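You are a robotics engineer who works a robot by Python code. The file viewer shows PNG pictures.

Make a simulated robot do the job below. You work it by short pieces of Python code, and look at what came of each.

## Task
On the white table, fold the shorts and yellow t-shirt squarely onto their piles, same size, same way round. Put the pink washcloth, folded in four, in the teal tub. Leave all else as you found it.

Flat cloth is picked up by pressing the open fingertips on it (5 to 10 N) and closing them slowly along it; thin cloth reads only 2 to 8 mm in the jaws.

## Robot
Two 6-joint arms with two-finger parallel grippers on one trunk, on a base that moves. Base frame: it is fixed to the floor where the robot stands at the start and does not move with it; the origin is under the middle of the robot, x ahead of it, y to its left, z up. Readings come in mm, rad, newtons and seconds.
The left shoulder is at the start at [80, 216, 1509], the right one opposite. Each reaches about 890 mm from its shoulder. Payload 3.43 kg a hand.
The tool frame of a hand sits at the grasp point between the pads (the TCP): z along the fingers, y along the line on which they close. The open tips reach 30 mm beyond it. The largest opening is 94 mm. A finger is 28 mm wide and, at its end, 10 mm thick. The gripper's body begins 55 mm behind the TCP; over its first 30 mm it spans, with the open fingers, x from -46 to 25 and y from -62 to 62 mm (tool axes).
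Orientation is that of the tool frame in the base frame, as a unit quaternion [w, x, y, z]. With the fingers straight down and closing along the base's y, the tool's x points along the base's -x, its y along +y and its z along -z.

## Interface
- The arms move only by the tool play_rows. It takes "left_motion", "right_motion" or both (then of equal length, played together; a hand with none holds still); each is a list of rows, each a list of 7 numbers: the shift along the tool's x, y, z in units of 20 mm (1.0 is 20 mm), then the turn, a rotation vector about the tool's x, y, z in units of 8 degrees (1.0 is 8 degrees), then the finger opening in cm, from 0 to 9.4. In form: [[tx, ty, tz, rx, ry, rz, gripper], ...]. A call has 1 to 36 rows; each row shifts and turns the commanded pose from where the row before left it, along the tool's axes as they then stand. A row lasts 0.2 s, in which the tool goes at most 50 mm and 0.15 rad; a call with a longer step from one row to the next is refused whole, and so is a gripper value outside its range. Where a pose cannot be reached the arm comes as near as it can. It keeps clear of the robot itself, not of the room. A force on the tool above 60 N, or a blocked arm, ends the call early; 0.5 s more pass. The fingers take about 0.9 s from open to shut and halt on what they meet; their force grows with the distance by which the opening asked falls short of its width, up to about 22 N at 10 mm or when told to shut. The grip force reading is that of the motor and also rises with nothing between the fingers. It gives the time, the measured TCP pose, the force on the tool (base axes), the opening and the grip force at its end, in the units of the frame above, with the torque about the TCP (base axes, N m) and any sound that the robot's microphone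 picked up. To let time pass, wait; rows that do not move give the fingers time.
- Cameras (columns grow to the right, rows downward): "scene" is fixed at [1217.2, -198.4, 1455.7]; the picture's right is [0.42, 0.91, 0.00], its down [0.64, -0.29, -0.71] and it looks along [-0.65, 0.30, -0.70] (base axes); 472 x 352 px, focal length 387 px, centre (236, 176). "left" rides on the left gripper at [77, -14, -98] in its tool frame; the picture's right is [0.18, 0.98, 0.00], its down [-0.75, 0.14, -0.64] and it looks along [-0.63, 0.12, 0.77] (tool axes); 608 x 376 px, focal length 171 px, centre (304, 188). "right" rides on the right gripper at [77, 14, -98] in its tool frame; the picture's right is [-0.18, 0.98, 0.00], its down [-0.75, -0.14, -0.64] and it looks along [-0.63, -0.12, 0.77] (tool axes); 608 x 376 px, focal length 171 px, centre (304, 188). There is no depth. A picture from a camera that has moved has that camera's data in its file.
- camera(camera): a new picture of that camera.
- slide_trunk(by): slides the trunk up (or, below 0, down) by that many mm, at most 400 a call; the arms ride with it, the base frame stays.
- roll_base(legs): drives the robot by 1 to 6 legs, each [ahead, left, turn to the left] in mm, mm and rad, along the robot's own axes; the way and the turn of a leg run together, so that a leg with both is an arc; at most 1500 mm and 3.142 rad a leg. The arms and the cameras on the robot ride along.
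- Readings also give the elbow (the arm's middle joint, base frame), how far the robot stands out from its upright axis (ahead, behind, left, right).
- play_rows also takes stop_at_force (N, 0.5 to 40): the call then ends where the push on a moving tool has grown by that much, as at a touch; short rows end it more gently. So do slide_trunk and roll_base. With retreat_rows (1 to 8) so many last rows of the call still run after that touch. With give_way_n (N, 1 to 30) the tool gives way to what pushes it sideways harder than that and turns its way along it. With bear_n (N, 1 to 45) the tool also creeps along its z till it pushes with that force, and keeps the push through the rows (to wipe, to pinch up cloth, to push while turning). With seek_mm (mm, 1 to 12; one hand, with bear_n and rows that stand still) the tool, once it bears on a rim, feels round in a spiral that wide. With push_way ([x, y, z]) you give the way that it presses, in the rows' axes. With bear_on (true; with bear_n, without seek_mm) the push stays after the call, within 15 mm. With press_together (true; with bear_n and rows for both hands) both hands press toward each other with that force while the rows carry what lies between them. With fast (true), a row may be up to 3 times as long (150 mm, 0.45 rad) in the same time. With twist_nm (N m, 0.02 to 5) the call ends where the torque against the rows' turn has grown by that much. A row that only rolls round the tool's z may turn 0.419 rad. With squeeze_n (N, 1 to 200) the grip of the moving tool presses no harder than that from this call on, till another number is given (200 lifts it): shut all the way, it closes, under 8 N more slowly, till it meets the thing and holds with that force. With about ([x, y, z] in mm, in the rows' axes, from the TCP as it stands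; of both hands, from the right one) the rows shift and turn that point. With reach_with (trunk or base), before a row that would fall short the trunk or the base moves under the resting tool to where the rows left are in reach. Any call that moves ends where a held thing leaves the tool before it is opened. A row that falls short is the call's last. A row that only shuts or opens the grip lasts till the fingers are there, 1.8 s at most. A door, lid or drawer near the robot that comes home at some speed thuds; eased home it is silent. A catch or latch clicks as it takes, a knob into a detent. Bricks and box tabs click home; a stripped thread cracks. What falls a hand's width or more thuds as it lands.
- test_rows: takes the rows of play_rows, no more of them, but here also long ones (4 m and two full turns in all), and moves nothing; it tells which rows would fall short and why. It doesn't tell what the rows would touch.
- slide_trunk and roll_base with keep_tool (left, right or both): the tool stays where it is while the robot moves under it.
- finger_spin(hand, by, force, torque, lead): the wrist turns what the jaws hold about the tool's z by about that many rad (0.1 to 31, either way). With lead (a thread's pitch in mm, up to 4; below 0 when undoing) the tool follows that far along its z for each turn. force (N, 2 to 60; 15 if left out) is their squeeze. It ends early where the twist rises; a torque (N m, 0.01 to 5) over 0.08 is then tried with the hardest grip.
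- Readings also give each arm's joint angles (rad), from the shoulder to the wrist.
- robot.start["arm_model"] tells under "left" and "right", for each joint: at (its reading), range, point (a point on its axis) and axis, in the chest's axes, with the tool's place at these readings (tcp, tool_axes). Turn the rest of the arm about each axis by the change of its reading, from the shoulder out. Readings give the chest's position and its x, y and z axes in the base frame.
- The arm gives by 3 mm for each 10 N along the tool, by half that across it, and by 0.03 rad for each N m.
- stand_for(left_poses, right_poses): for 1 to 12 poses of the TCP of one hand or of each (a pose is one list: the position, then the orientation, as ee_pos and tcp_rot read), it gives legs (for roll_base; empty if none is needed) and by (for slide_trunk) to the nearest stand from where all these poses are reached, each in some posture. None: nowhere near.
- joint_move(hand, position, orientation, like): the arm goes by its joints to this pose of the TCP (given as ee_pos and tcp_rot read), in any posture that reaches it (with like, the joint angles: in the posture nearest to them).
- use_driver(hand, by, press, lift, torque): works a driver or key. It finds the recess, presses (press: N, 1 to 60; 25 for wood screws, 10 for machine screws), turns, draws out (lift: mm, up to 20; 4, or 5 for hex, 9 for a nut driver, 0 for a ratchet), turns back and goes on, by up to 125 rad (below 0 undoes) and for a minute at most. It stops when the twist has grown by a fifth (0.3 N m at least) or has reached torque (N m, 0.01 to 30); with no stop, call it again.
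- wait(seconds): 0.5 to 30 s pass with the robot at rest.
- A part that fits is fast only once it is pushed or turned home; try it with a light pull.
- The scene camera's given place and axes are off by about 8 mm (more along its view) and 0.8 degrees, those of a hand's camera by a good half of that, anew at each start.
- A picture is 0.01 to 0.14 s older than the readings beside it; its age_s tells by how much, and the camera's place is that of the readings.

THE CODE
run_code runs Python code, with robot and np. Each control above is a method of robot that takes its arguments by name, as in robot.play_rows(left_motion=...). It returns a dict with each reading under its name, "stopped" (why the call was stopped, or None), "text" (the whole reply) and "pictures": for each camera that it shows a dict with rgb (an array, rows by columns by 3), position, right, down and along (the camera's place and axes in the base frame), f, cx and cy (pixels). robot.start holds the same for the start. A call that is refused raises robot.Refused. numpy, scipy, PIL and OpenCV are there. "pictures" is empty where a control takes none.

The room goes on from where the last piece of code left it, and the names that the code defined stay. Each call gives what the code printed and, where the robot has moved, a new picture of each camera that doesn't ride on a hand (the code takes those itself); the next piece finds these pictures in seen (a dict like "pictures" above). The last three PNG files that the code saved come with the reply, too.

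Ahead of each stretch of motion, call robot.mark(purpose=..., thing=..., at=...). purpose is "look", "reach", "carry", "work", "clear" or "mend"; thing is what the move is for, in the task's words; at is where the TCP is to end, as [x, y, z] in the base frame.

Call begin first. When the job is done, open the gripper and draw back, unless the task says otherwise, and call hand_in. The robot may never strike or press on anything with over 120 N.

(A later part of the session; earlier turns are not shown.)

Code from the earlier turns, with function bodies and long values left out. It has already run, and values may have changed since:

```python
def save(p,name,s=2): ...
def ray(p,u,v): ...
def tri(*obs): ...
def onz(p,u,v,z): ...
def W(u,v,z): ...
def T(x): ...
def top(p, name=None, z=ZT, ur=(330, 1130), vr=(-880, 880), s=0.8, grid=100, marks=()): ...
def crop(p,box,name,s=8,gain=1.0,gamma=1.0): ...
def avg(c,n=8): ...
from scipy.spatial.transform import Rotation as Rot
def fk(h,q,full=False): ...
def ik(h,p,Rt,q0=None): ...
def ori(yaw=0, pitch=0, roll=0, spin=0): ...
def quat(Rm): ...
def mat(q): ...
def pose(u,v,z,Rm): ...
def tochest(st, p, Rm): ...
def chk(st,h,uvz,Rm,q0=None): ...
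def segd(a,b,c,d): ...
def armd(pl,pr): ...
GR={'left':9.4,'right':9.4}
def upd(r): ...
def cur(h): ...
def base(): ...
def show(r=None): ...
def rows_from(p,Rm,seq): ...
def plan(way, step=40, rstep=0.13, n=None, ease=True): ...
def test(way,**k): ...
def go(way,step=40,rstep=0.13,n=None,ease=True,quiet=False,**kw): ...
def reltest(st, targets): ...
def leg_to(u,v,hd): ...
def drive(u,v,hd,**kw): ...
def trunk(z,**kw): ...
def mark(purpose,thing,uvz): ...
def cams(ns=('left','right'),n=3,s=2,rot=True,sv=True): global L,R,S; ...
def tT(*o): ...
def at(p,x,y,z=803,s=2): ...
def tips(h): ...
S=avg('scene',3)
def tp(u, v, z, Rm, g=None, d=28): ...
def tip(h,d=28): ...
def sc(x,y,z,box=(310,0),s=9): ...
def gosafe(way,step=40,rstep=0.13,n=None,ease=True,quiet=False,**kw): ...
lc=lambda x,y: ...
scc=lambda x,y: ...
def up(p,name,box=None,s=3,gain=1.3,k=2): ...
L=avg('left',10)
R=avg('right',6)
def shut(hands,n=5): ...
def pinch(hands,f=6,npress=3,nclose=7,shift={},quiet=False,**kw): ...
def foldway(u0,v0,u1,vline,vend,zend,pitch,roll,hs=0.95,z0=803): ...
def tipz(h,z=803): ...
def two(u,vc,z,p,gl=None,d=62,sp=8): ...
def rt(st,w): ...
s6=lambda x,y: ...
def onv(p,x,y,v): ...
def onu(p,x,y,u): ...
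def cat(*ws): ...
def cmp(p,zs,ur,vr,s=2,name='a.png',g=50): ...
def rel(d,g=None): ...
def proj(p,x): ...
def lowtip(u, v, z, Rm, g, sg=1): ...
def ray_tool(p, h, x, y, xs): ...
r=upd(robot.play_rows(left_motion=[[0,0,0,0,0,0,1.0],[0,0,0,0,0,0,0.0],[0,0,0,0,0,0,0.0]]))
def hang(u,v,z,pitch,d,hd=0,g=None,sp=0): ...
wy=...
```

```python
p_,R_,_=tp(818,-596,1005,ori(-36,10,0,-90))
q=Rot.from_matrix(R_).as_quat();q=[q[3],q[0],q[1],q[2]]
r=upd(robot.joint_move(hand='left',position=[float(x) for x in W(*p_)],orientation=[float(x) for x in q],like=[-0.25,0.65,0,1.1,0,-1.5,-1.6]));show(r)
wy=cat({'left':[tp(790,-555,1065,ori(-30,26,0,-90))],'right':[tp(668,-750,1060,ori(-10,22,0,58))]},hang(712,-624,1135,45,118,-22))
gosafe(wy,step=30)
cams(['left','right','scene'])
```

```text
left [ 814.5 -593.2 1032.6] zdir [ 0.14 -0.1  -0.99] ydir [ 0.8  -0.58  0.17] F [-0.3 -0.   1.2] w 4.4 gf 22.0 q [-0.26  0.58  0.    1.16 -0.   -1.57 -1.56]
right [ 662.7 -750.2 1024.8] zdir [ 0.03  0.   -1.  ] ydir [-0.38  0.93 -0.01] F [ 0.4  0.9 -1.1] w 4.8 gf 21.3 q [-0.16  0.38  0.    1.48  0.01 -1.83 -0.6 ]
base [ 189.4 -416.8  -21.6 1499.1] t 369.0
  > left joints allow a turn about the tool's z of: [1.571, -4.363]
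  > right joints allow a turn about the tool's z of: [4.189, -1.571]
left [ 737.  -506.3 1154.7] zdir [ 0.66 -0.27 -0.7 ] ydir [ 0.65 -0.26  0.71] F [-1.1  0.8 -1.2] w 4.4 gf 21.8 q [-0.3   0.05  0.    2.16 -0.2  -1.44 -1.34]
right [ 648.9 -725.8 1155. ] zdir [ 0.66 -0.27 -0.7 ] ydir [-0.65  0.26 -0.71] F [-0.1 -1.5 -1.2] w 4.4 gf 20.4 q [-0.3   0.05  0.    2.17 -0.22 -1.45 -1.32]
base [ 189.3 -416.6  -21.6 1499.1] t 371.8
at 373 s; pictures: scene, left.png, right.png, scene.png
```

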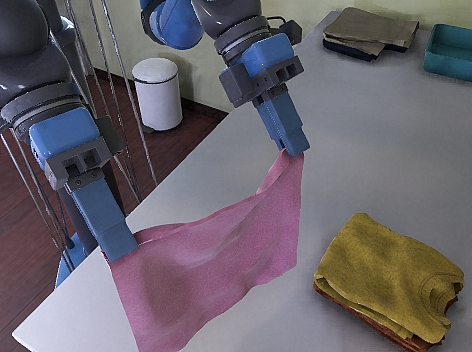

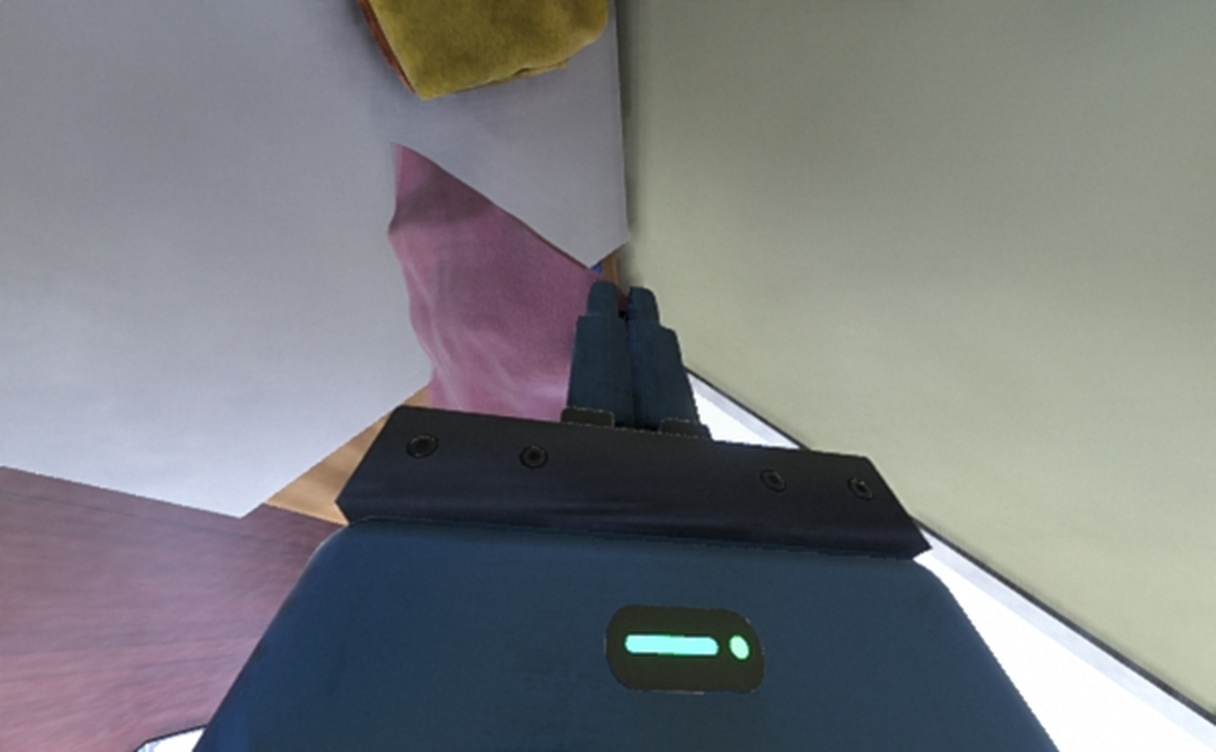

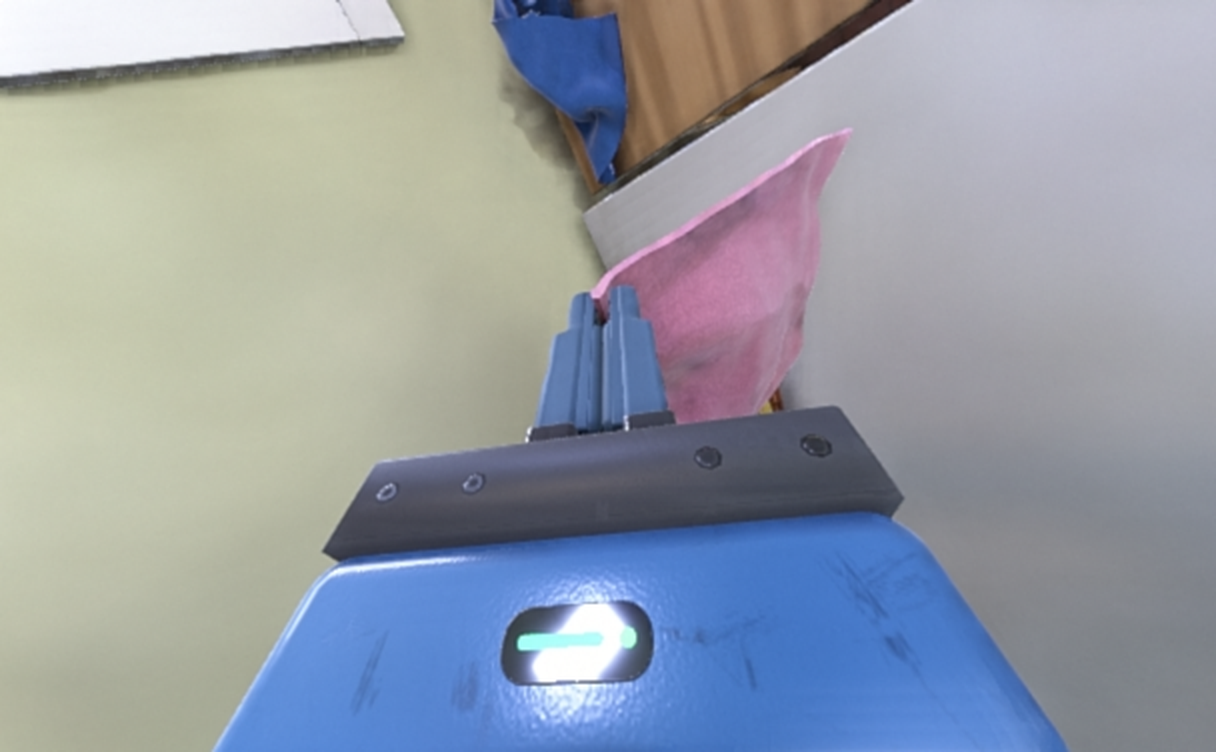

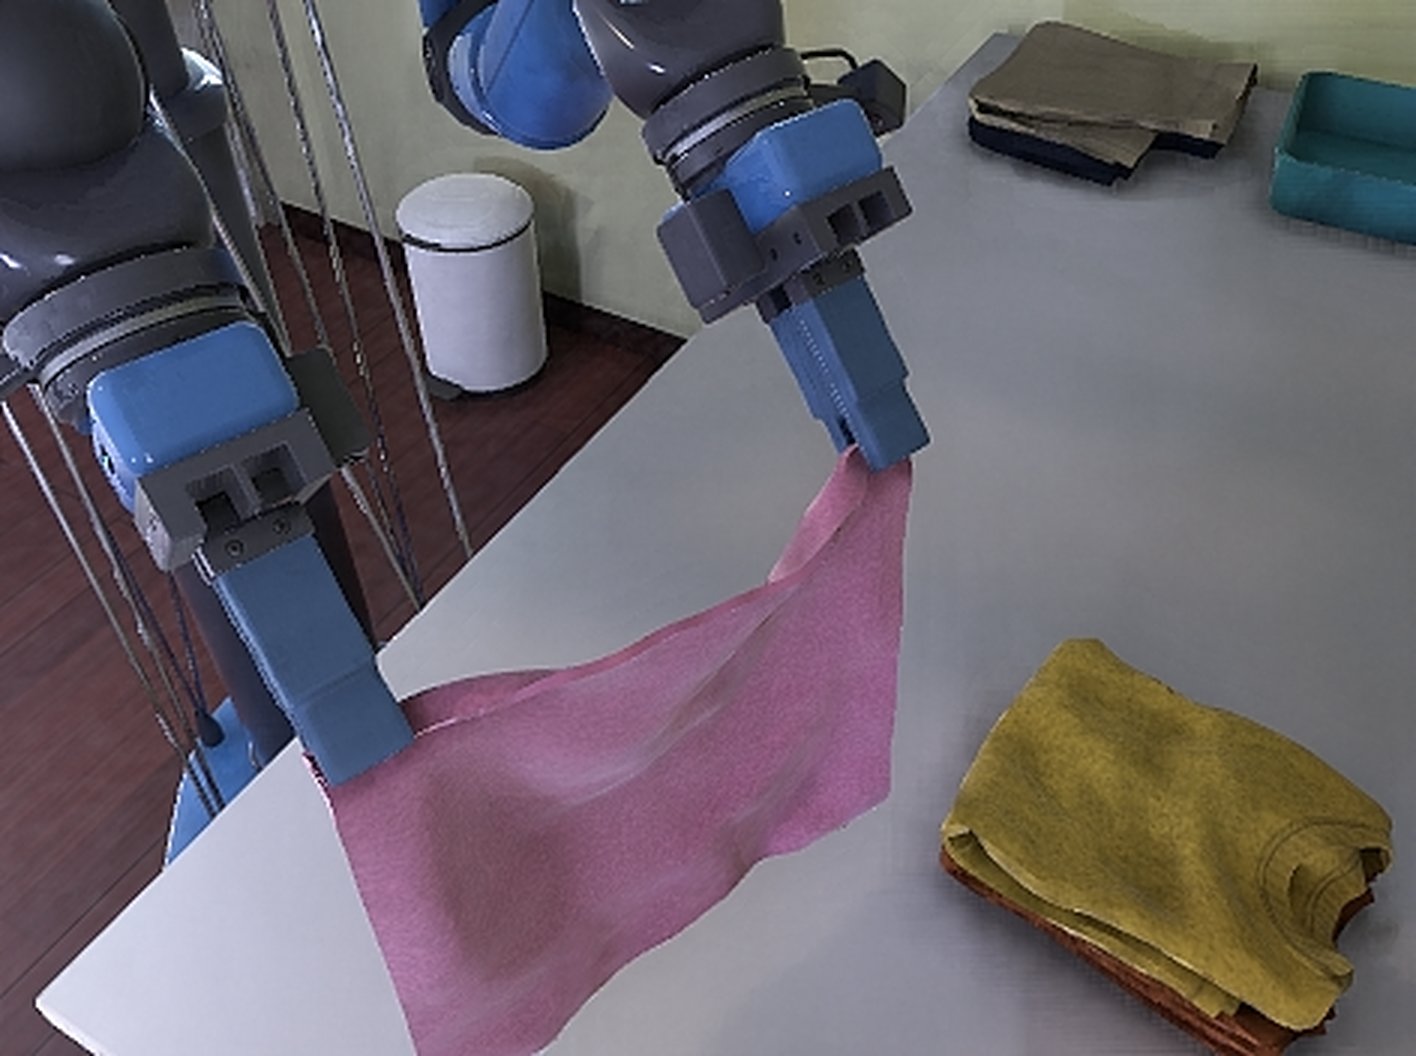

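```python
print('bottom left',tT((L,397/2,145/2),(S,890/3,795/3)))
print('bottom bump',tT((L,389/2,232/2),(S,762/3,860/3)),tT((R,801/2,350/2),(S,762/3,860/3)))
for z in (830,850,870): print(at(R,850,130,z))
print(tip('left'),tip('right'))
```

```text
bottom left (array([ 779.6, -504.4,  885.6]), [3.3, 3.3])
bottom bump (array([ 736.4, -565.8,  869.1]), [1.9, 1.9]) (array([ 735.1, -566.2,  872.5]), [1.8, 1.8])
[ 672.2 -750.6  830. ]
[ 665.6 -751.5  850. ]
[ 658.9 -752.3  870. ]
[ 755.4 -513.8 1135. ] [ 667.4 -733.3 1135.3]
at 373 s; pictures: none, as the robot has not moved
```

```python
VC=100
lay=cat(hang(600,VC,1085,45,124),hang(640,VC,1035,38,125),hang(730,VC,965,28,125),hang(810,VC,895,20,125))
back=cat(hang(770,VC,925,28,125),hang(690,VC,915,42,125),hang(620,VC,865,52,125),hang(595,VC,820,55,125))
for st in [(100,VC,0,1499),(100,VC,0,1450),(100,VC,0,1420),(130,VC,0,1450),(70,VC,0,1420)]:
    print(st,rt(st,cat(lay,back)))
```

```text
(100, 100, 0, 1499) every row is in reach
(100, 100, 0, 1450) every row is in reach
(100, 100, 0, 1420) every row is in reach
(130, 100, 0, 1450) every row is in reach
(70, 100, 0, 1420) every row is in reach
at 373 s; pictures: scene
```

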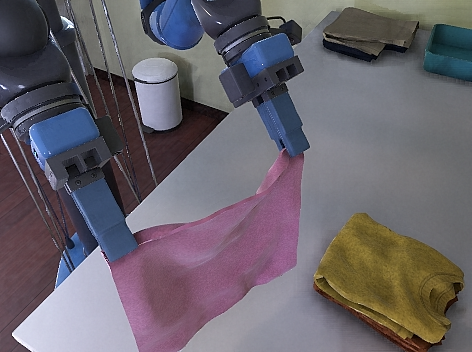

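```python
mark('carry','pink washcloth',(620,100,1100))
drive(70,VC,0)
trunk(1440)
print(tip('left'),tip('right'))
cams(['left','right','scene'])
```

```text
left [ 610.6  216.9 1154.9] zdir [ 0.71 -0.01 -0.71] ydir [ 0.71 -0.01  0.71] F [ 0.2  1.2 -1.3] w 4.4 gf 21.8 q [-0.29  0.05  0.    2.16 -0.2  -1.44 -1.34]
right [ 607.8  -19.6 1154.6] zdir [ 0.71 -0.01 -0.7 ] ydir [-0.7   0.01 -0.71] F [-0.5 -1.  -1. ] w 4.8 gf 20.9 q [-0.3   0.05  0.    2.16 -0.22 -1.45 -1.32]
base [ 6.7100e+01  1.0040e+02 -3.0000e-01  1.4991e+03] t 376.9
left [ 610.6  218.9 1096.1] zdir [ 0.71 -0.01 -0.7 ] ydir [ 0.7  -0.01  0.71] F [ 0.5 -1.4  1. ] w 4.4 gf 22.4 q [-0.29  0.05  0.    2.16 -0.2  -1.44 -1.34]
right [ 607.3  -17.7 1096.3] zdir [ 0.71 -0.01 -0.7 ] ydir [-0.7   0.01 -0.71] F [ 0.4 -0.9 -0.5] w 4.8 gf 20.4 q [-0.3   0.05  0.    2.17 -0.22 -1.45 -1.32]
base [ 6.6800e+01  1.0270e+02 -3.0000e-01  1.4403e+03] t 378.4
[ 630.5  218.7 1076.4] [ 627.2  -18.  1076.6]
at 379 s; pictures: scene, left.png, right.png, scene.png
```

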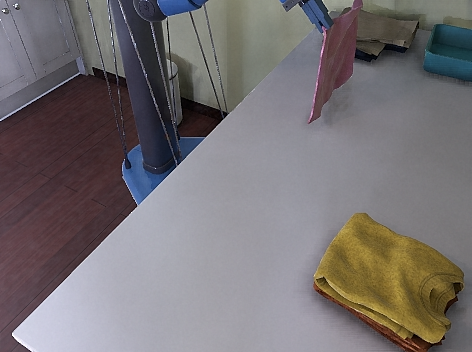

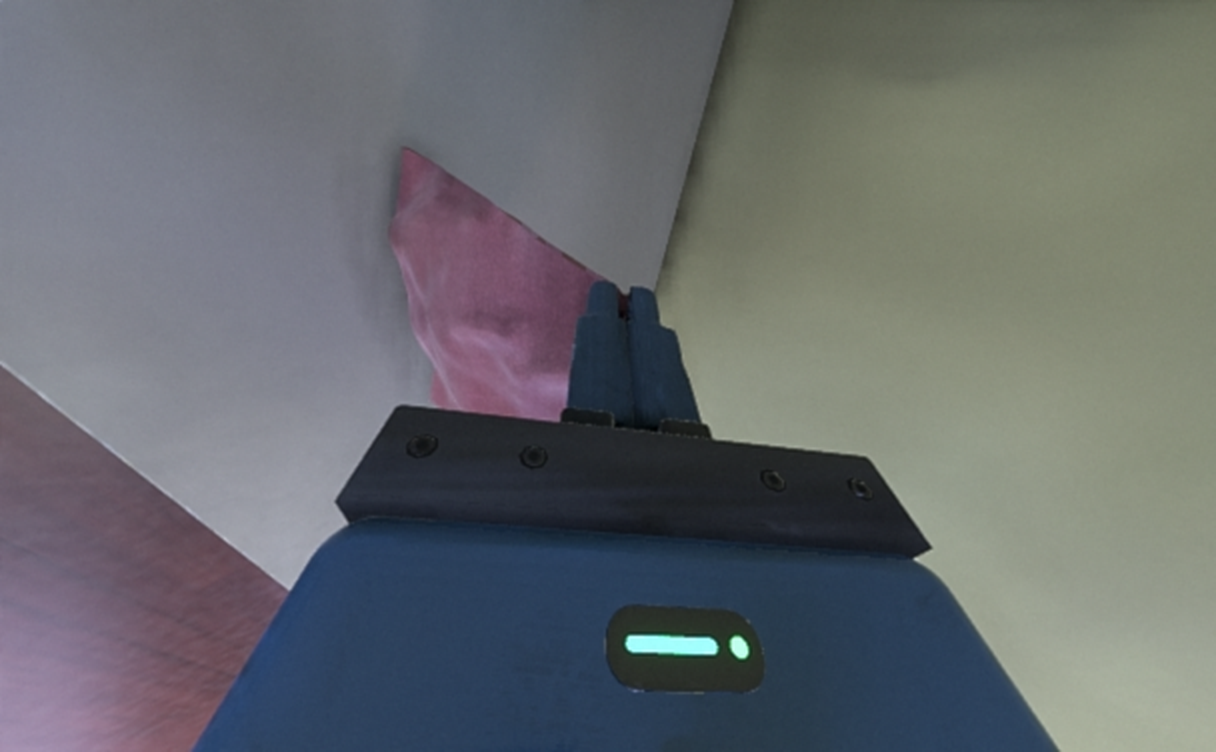

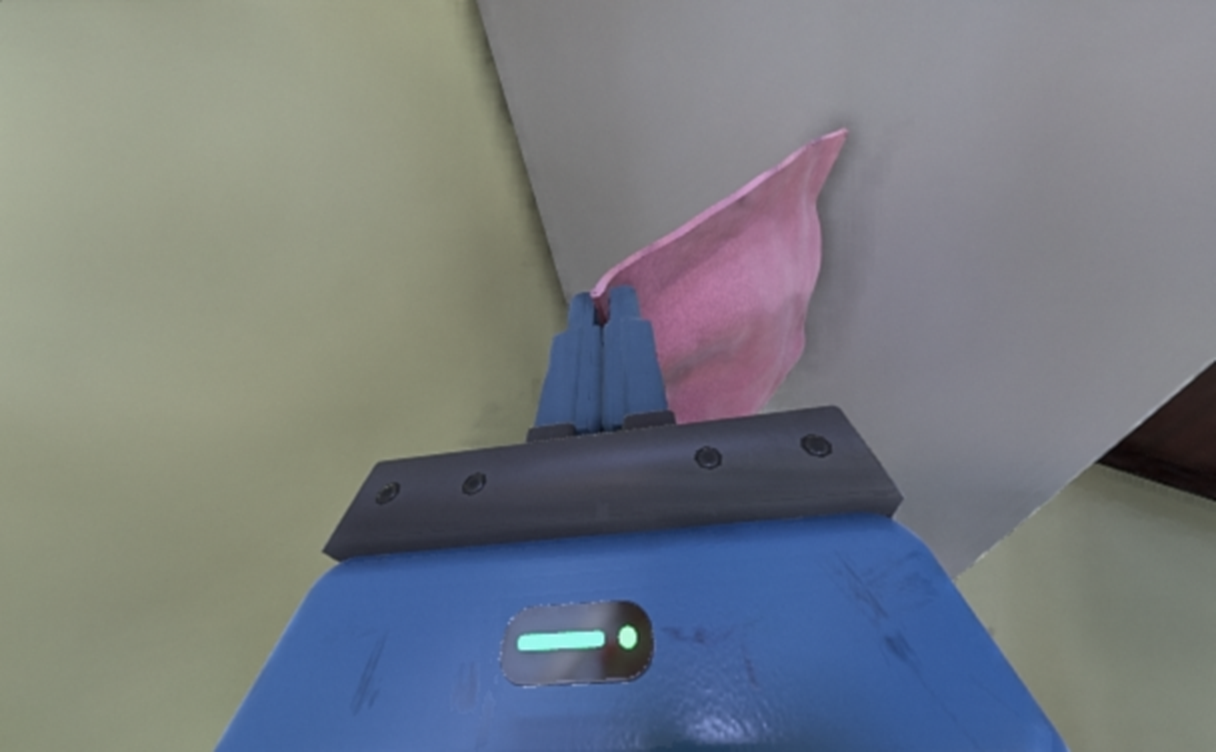

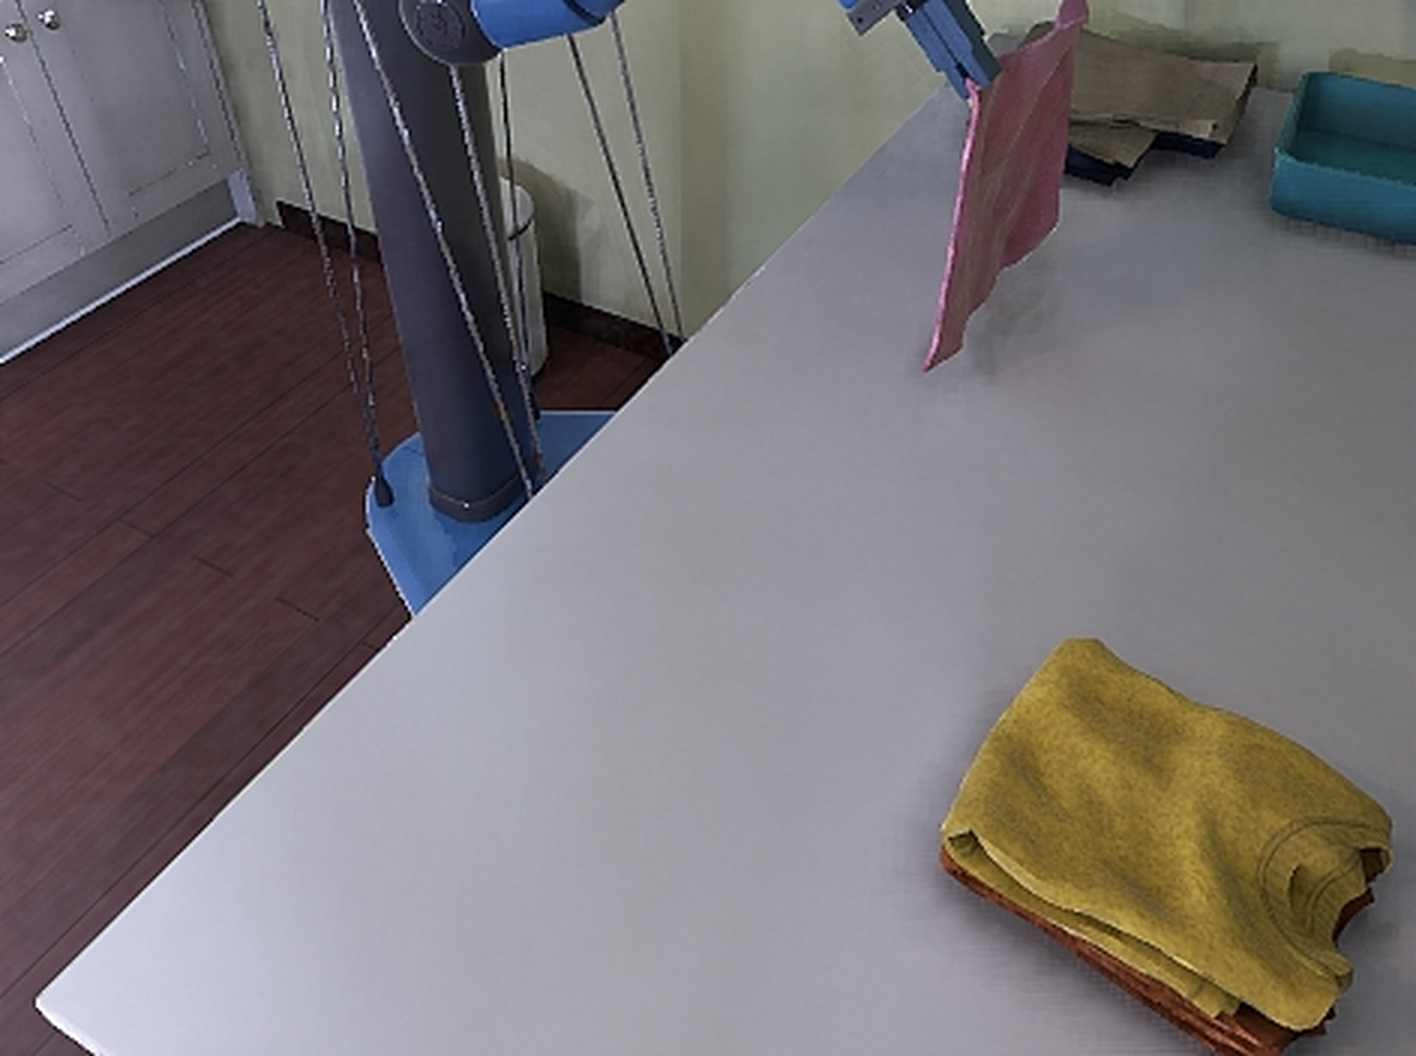

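```python
lay=cat(hang(685,VC,1052,42,123),hang(745,VC,1012,38,124),hang(798,VC,958,35,125),hang(832,VC,905,34,125))
print(robot.test_rows(**plan(lay,step=22))['text'][:300])
mark('work','pink washcloth',(815,100,928))
gosafe(lay,step=22)
cams(['left','right','scene'])
```

```text
every row is in reach
  > left joints allow a turn about the tool's z of: [1.571, -4.363]
  > right joints allow a turn about the tool's z of: [4.363, -1.571]
left [815.6 224.7 927.9] zdir [ 0.56 -0.   -0.83] ydir [ 0.83 -0.    0.56] F [ 0.5  0.4 -1. ] w 4.4 gf 21.4 q [-0.16  0.66  0.    0.77 -0.12 -0.86 -1.36]
right [816.1 -24.8 927.4] zdir [ 0.56  0.   -0.83] ydir [-0.83 -0.   -0.56] F [-0.6 -1.  -1.3] w 4.8 gf 20.5 q [-0.16  0.67  0.    0.76 -0.12 -0.84 -1.36]
base [ 6.6300e+01  1.0280e+02 -3.0000e-01  1.4403e+03] t 383.1
at 383 s; pictures: scene, left.png, right.png, scene.png
```

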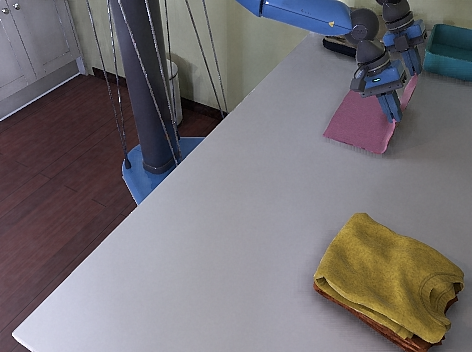

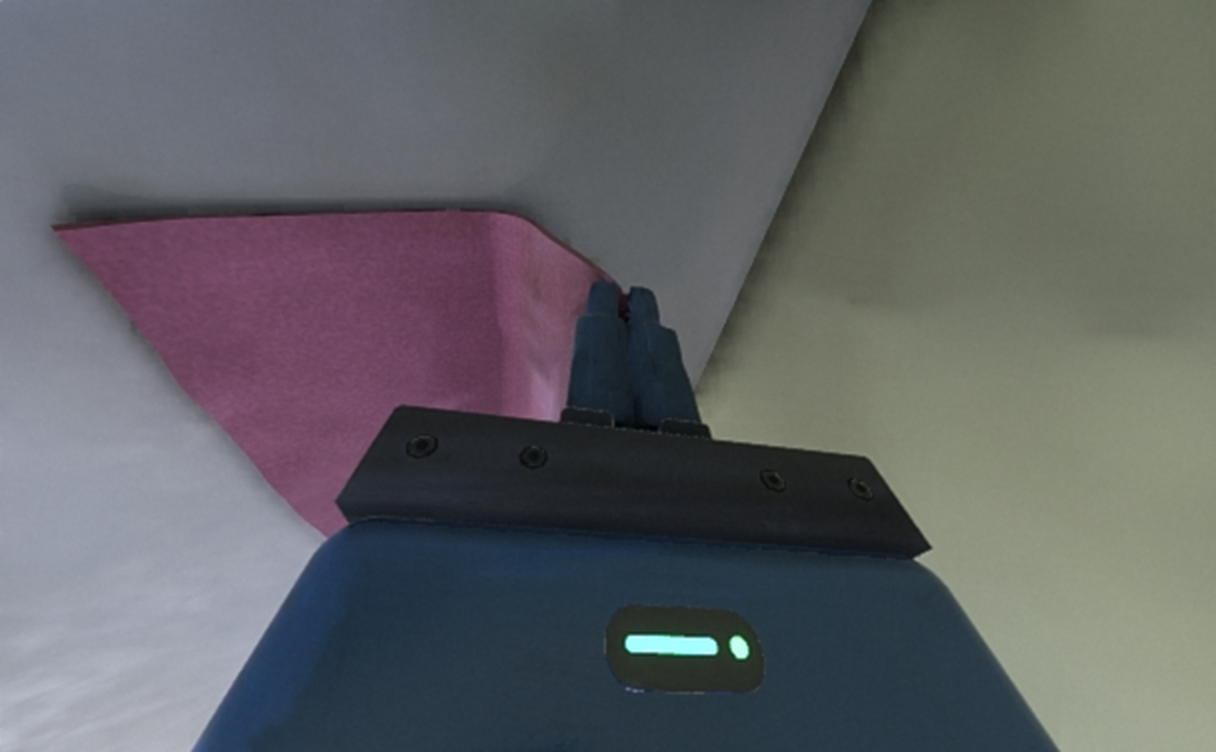

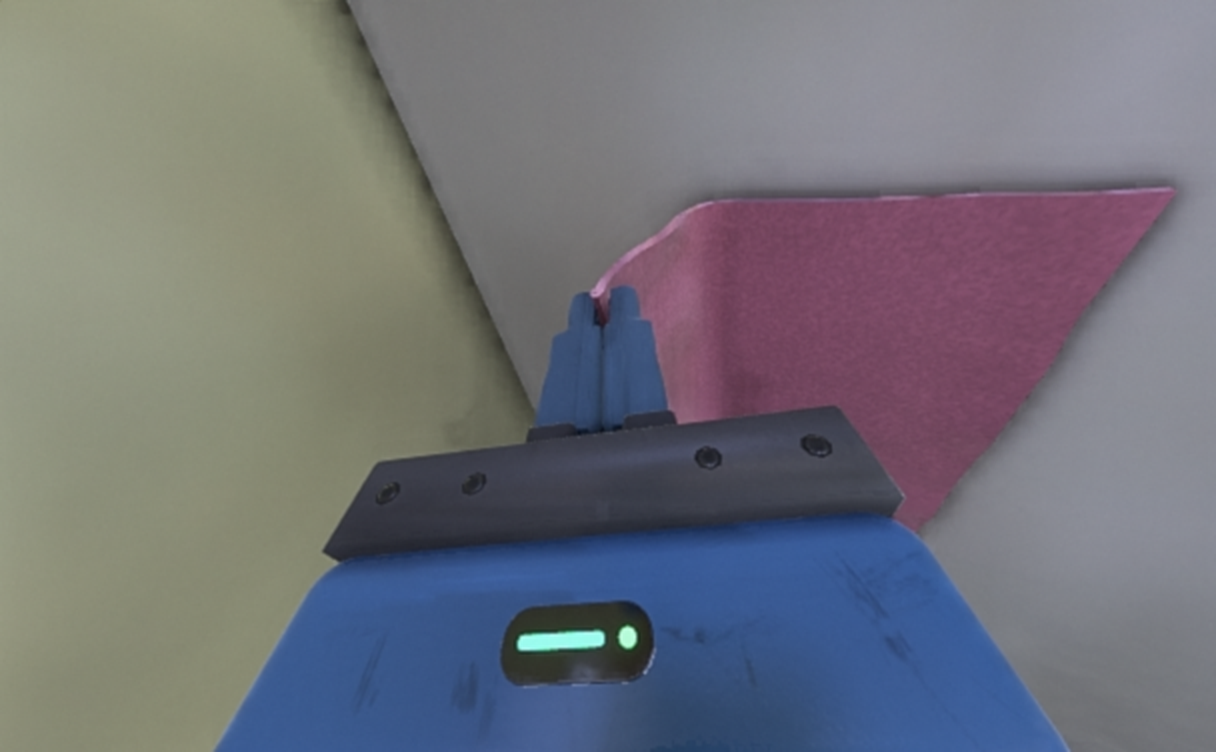

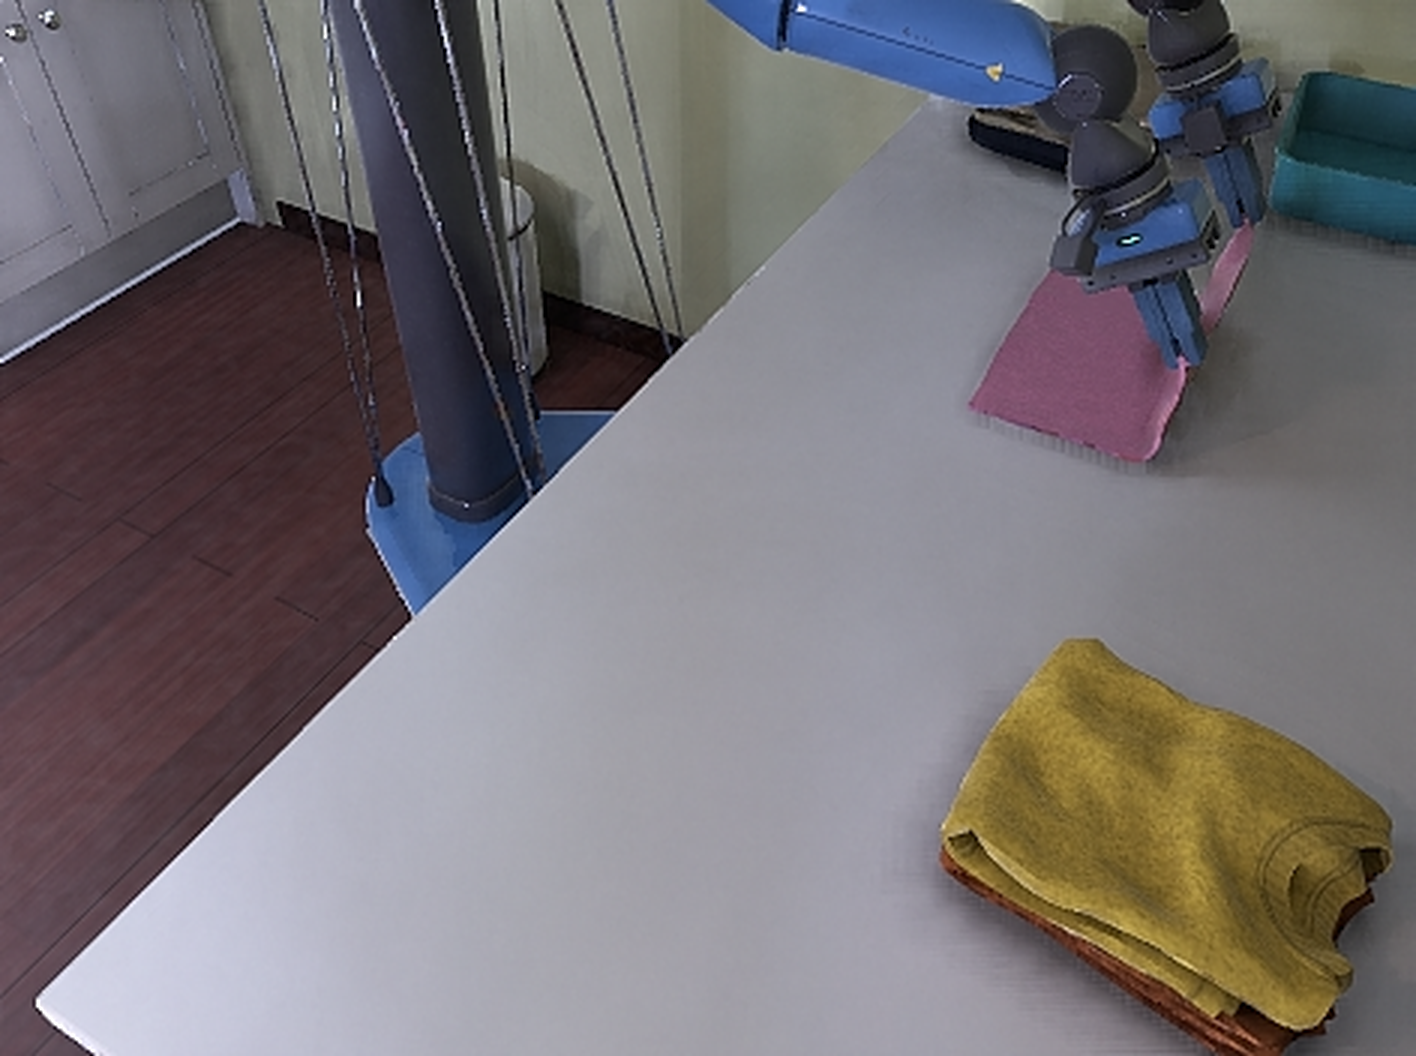

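```python
cl=at(L,53,229,803);cr=at(R,1175,190,803);print(cl,cr,np.linalg.norm(cl-cr),at(L,480,211,803),at(R,740,200,803))
print(tT((R,1175/2,190/2),(S,971/3,407/3)))
un=(cl[0]+cr[0])/2
back=cat(hang(un+130,VC,905,40,125),hang(un+70,VC,880,48,125),hang(un+32,VC,845,54,125))
gosafe(back,step=20)
cams(['left','right','scene'])
```

```text
[670.7 232.7 803. ] [673.4 -44.3 803. ] 277.01315853222565 [811.9 239.7 803. ] [809.1 -44.6 803. ]
(array([673.3, -44.8, 805. ]), [0.9, 0.9])
  > left joints allow a turn about the tool's z of: [1.92, -4.014]
  > right joints allow a turn about the tool's z of: [4.014, -1.92]
left [681.4 224.1 860.5] zdir [ 0.81  0.   -0.59] ydir [ 0.59 -0.    0.81] F [0.4 0.1 0.3] w 4.4 gf 22.1 q [-0.25  0.11  0.    1.24 -0.46 -0.47 -1.  ]
right [681.8 -24.8 861.7] zdir [ 0.8 -0.  -0.6] ydir [-0.6   0.01 -0.8 ] F [ 1.  -0.3 -0.9] w 4.4 gf 20.4 q [-0.24  0.12  0.    1.25 -0.42 -0.48 -1.04]
base [ 6.6500e+01  1.0290e+02 -3.0000e-01  1.4403e+03] t 386.1
at 386 s; pictures: scene, left.png, right.png, scene.png
```

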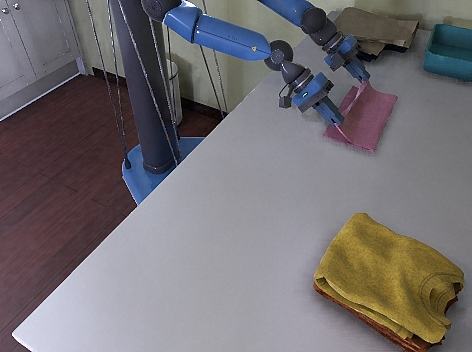

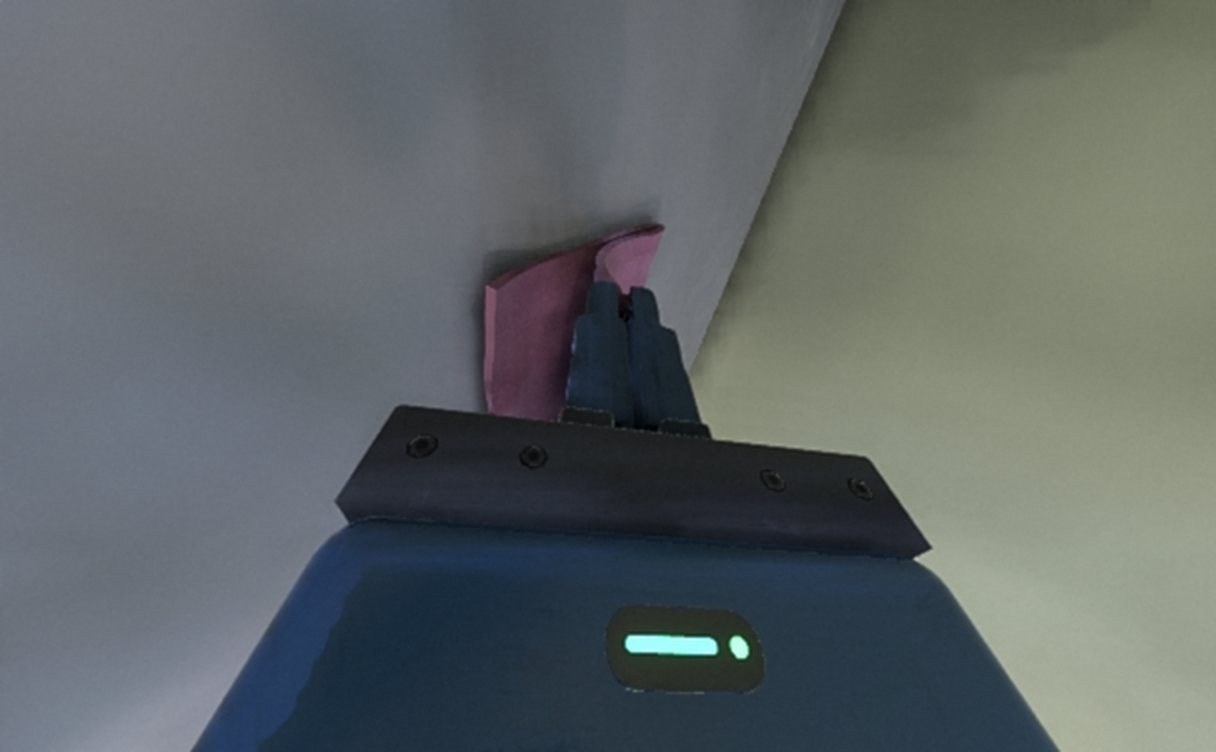

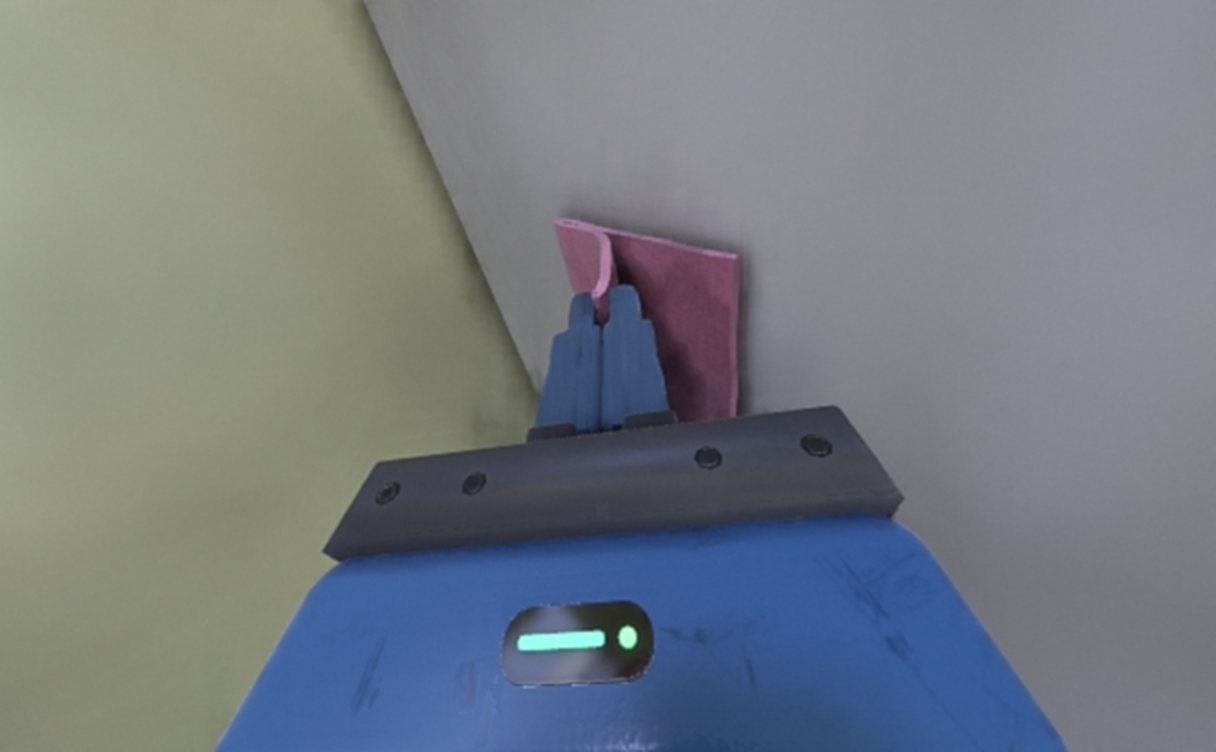

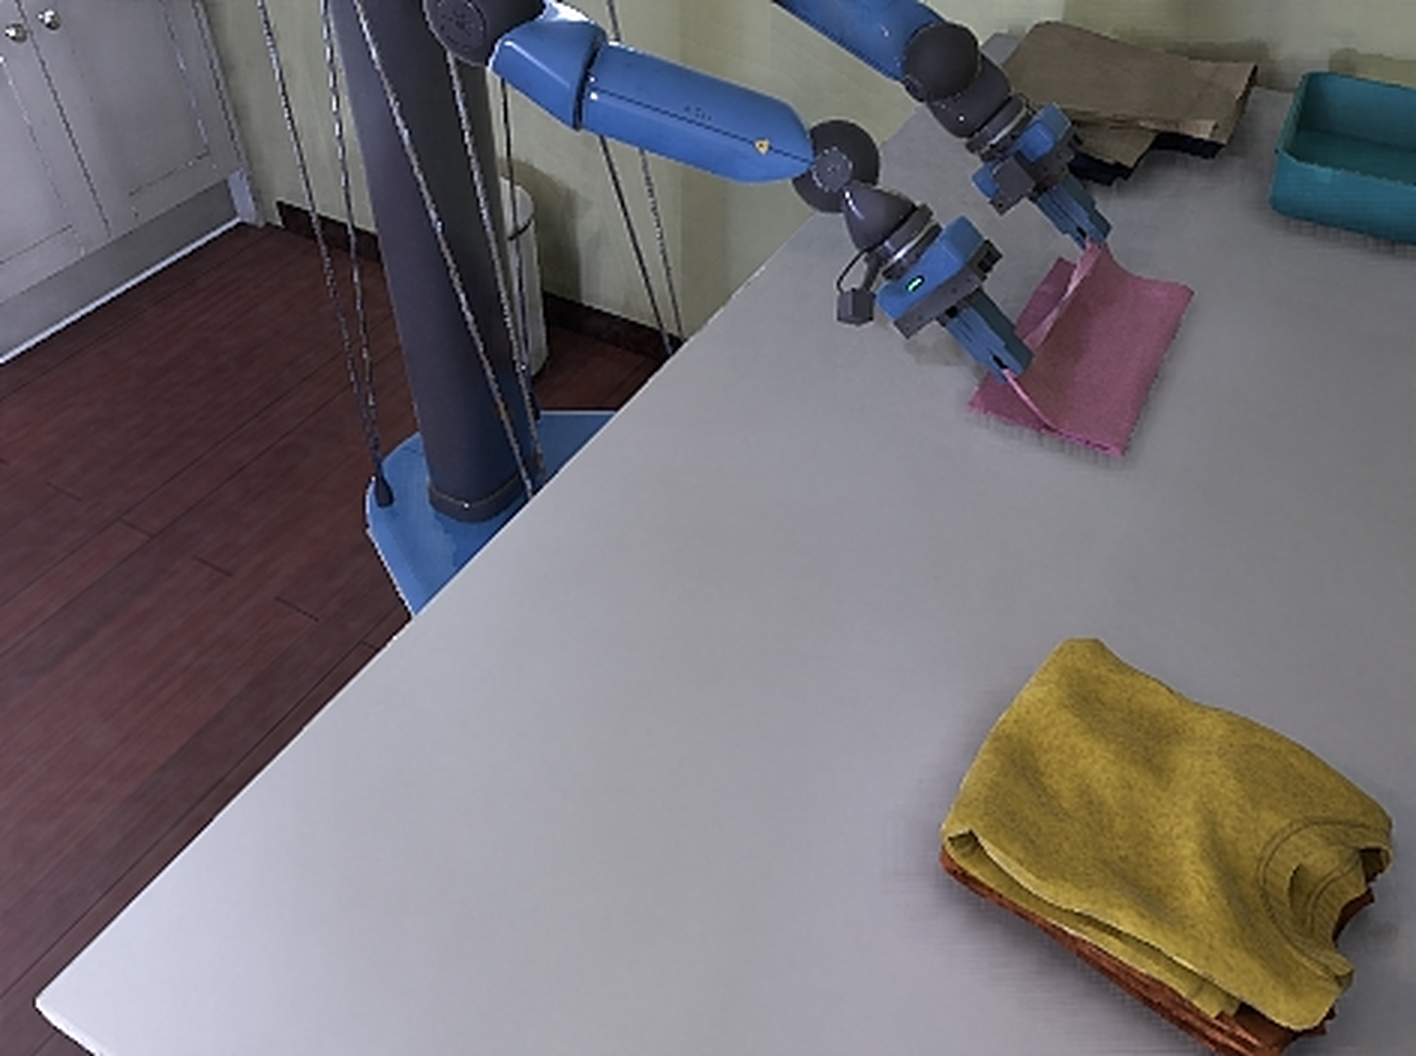

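```python
print(at(L,487,288,803),at(R,738,256,803),at(L,662,227,806),at(R,556,221,806))
gosafe({'left':[tp(692,221,819,ori(0,55,0,-90))],'right':[tp(688,-29,819,ori(0,55,0,90))]},step=10)
cams(['left','right'],sv=False)
crop(L,(200,70,400,215),'a.png',5,1.7);crop(R,(220,70,420,215),'b.png',5,1.4)
print(at(L,662,227,806))
```

```text
[675.2 233.5 803. ] [670.4 -45.7 803. ] [813.2 239.7 806. ] [805.7 -44.  806. ]
  > left joints allow a turn about the tool's z of: [2.094, -3.84]
  > right joints allow a turn about the tool's z of: [3.84, -2.094]
left [669.5 221.4 835.1] zdir [ 0.82 -0.   -0.57] ydir [0.57 0.01 0.82] F [-0.9  0.1 -1.4] w 4.4 gf 21.8 q [-0.26  0.11  0.    1.16 -0.61 -0.38 -0.83]
right [665.6 -29.2 834.4] zdir [ 0.82  0.   -0.57] ydir [-0.57 -0.   -0.82] F [ 0.6 -0.8 -0.9] w 4.4 gf 20.4 q [-0.24  0.09  0.    1.17 -0.57 -0.36 -0.9 ]
base [ 6.6600e+01  1.0290e+02 -3.0000e-01  1.4403e+03] t 387.7
[748.7 251.4 806. ]
at 388 s; pictures: scene, a.png, b.png
```

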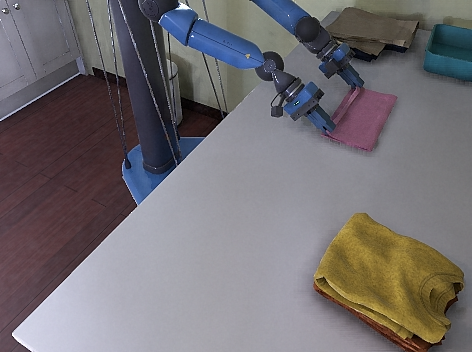

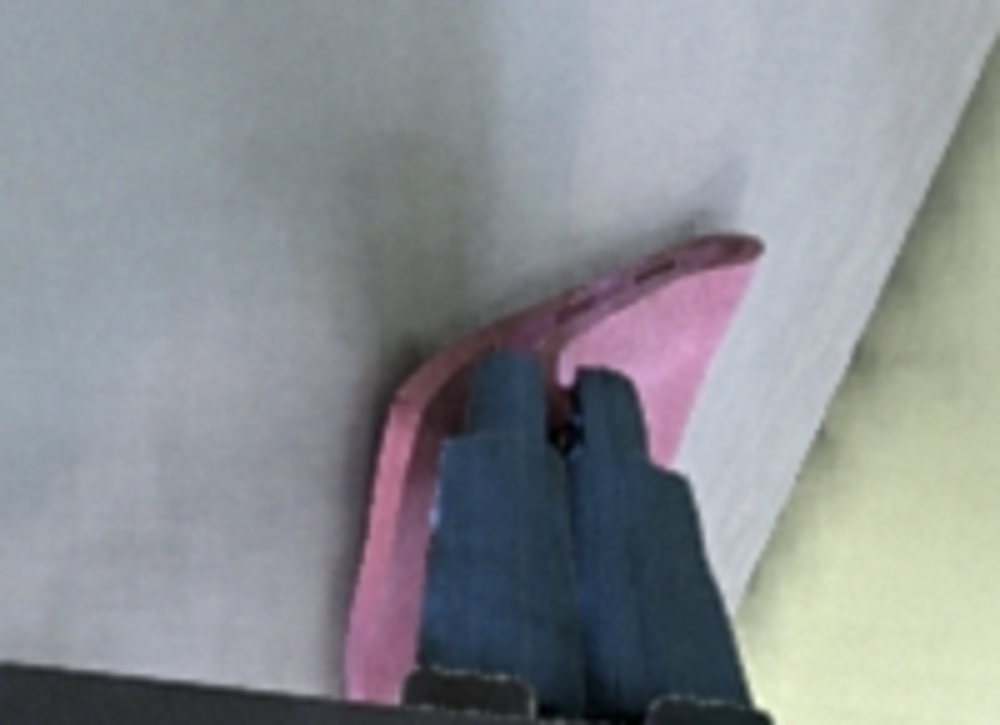

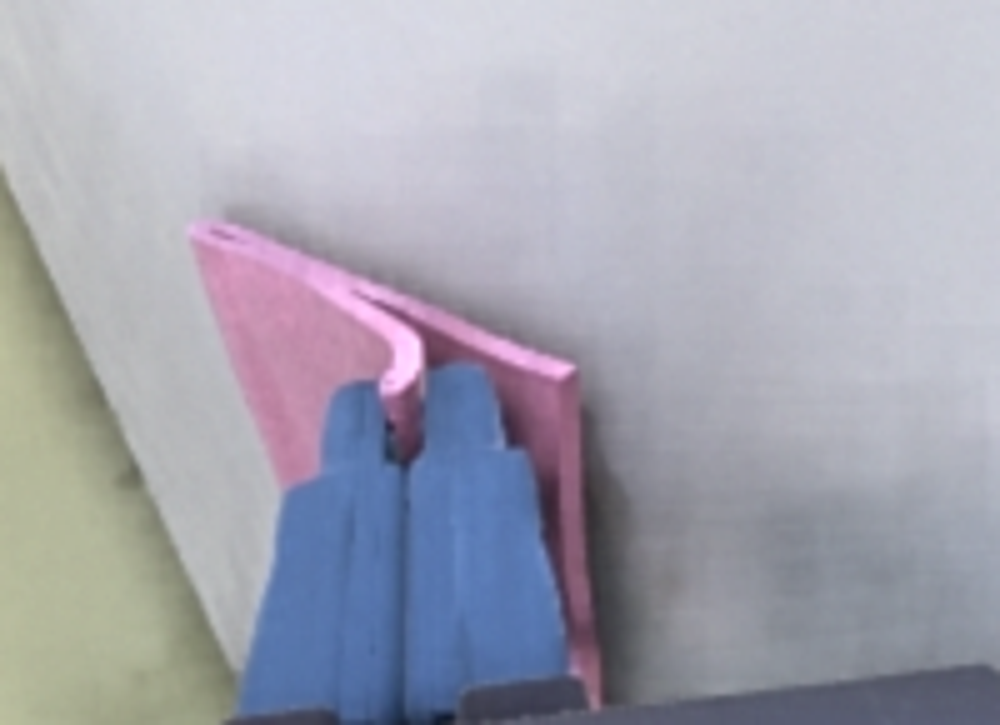

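```python
RL,RR=ori(0,55,0,-90),ori(0,55,0,90)
gosafe({'left':[tp(687,221,819,RL)],'right':[tp(683,-29,819,RR)]},n=2,ease=False,quiet=True)
mark('clear','pink washcloth',(630,100,890))
gosafe({'left':[tp(689,221,824,RL,1.8)],'right':[tp(685,-29,824,RR,1.8)]},n=3,ease=False,quiet=True)
gosafe({'left':[tp(662,221,838,RL,1.8),tp(650,215,900,ori(0,35,0,-75),3.0)],'right':[tp(658,-29,838,RR,1.8),tp(640,-45,900,ori(0,35,0,80),3.0)]},step=22)
cams(['left','right','scene'],sv=False)
cmp([L,R,S],[807,807,807],(620,860),(-90,280),s=1.6,name='a.png')
crop(S,(305,70,415,170),'b.png',9)
```

```text
> left joints allow a turn about the tool's z of: [1.92, -4.014]
  > right joints allow a turn about the tool's z of: [4.189, -1.745]
left [634.6 215.5 921.5] zdir [ 0.57 -0.   -0.82] ydir [0.79 0.26 0.55] F [ 0.8  0.8 -1.5] w 28.8 gf 0.1 q [-0.27  0.08  0.    1.64 -0.17 -1.13 -1.01]
right [624.2 -45.1 923.4] zdir [ 0.57 -0.   -0.82] ydir [-0.81  0.17 -0.56] F [-0.5 -0.5 -0.8] w 28.8 gf 0.0 q [-0.19  0.03  0.    1.7  -0.12 -1.13 -1.19]
base [ 6.6500e+01  1.0290e+02 -3.0000e-01  1.4403e+03] t 392.1
at 392 s; pictures: scene, a.png, b.png
```

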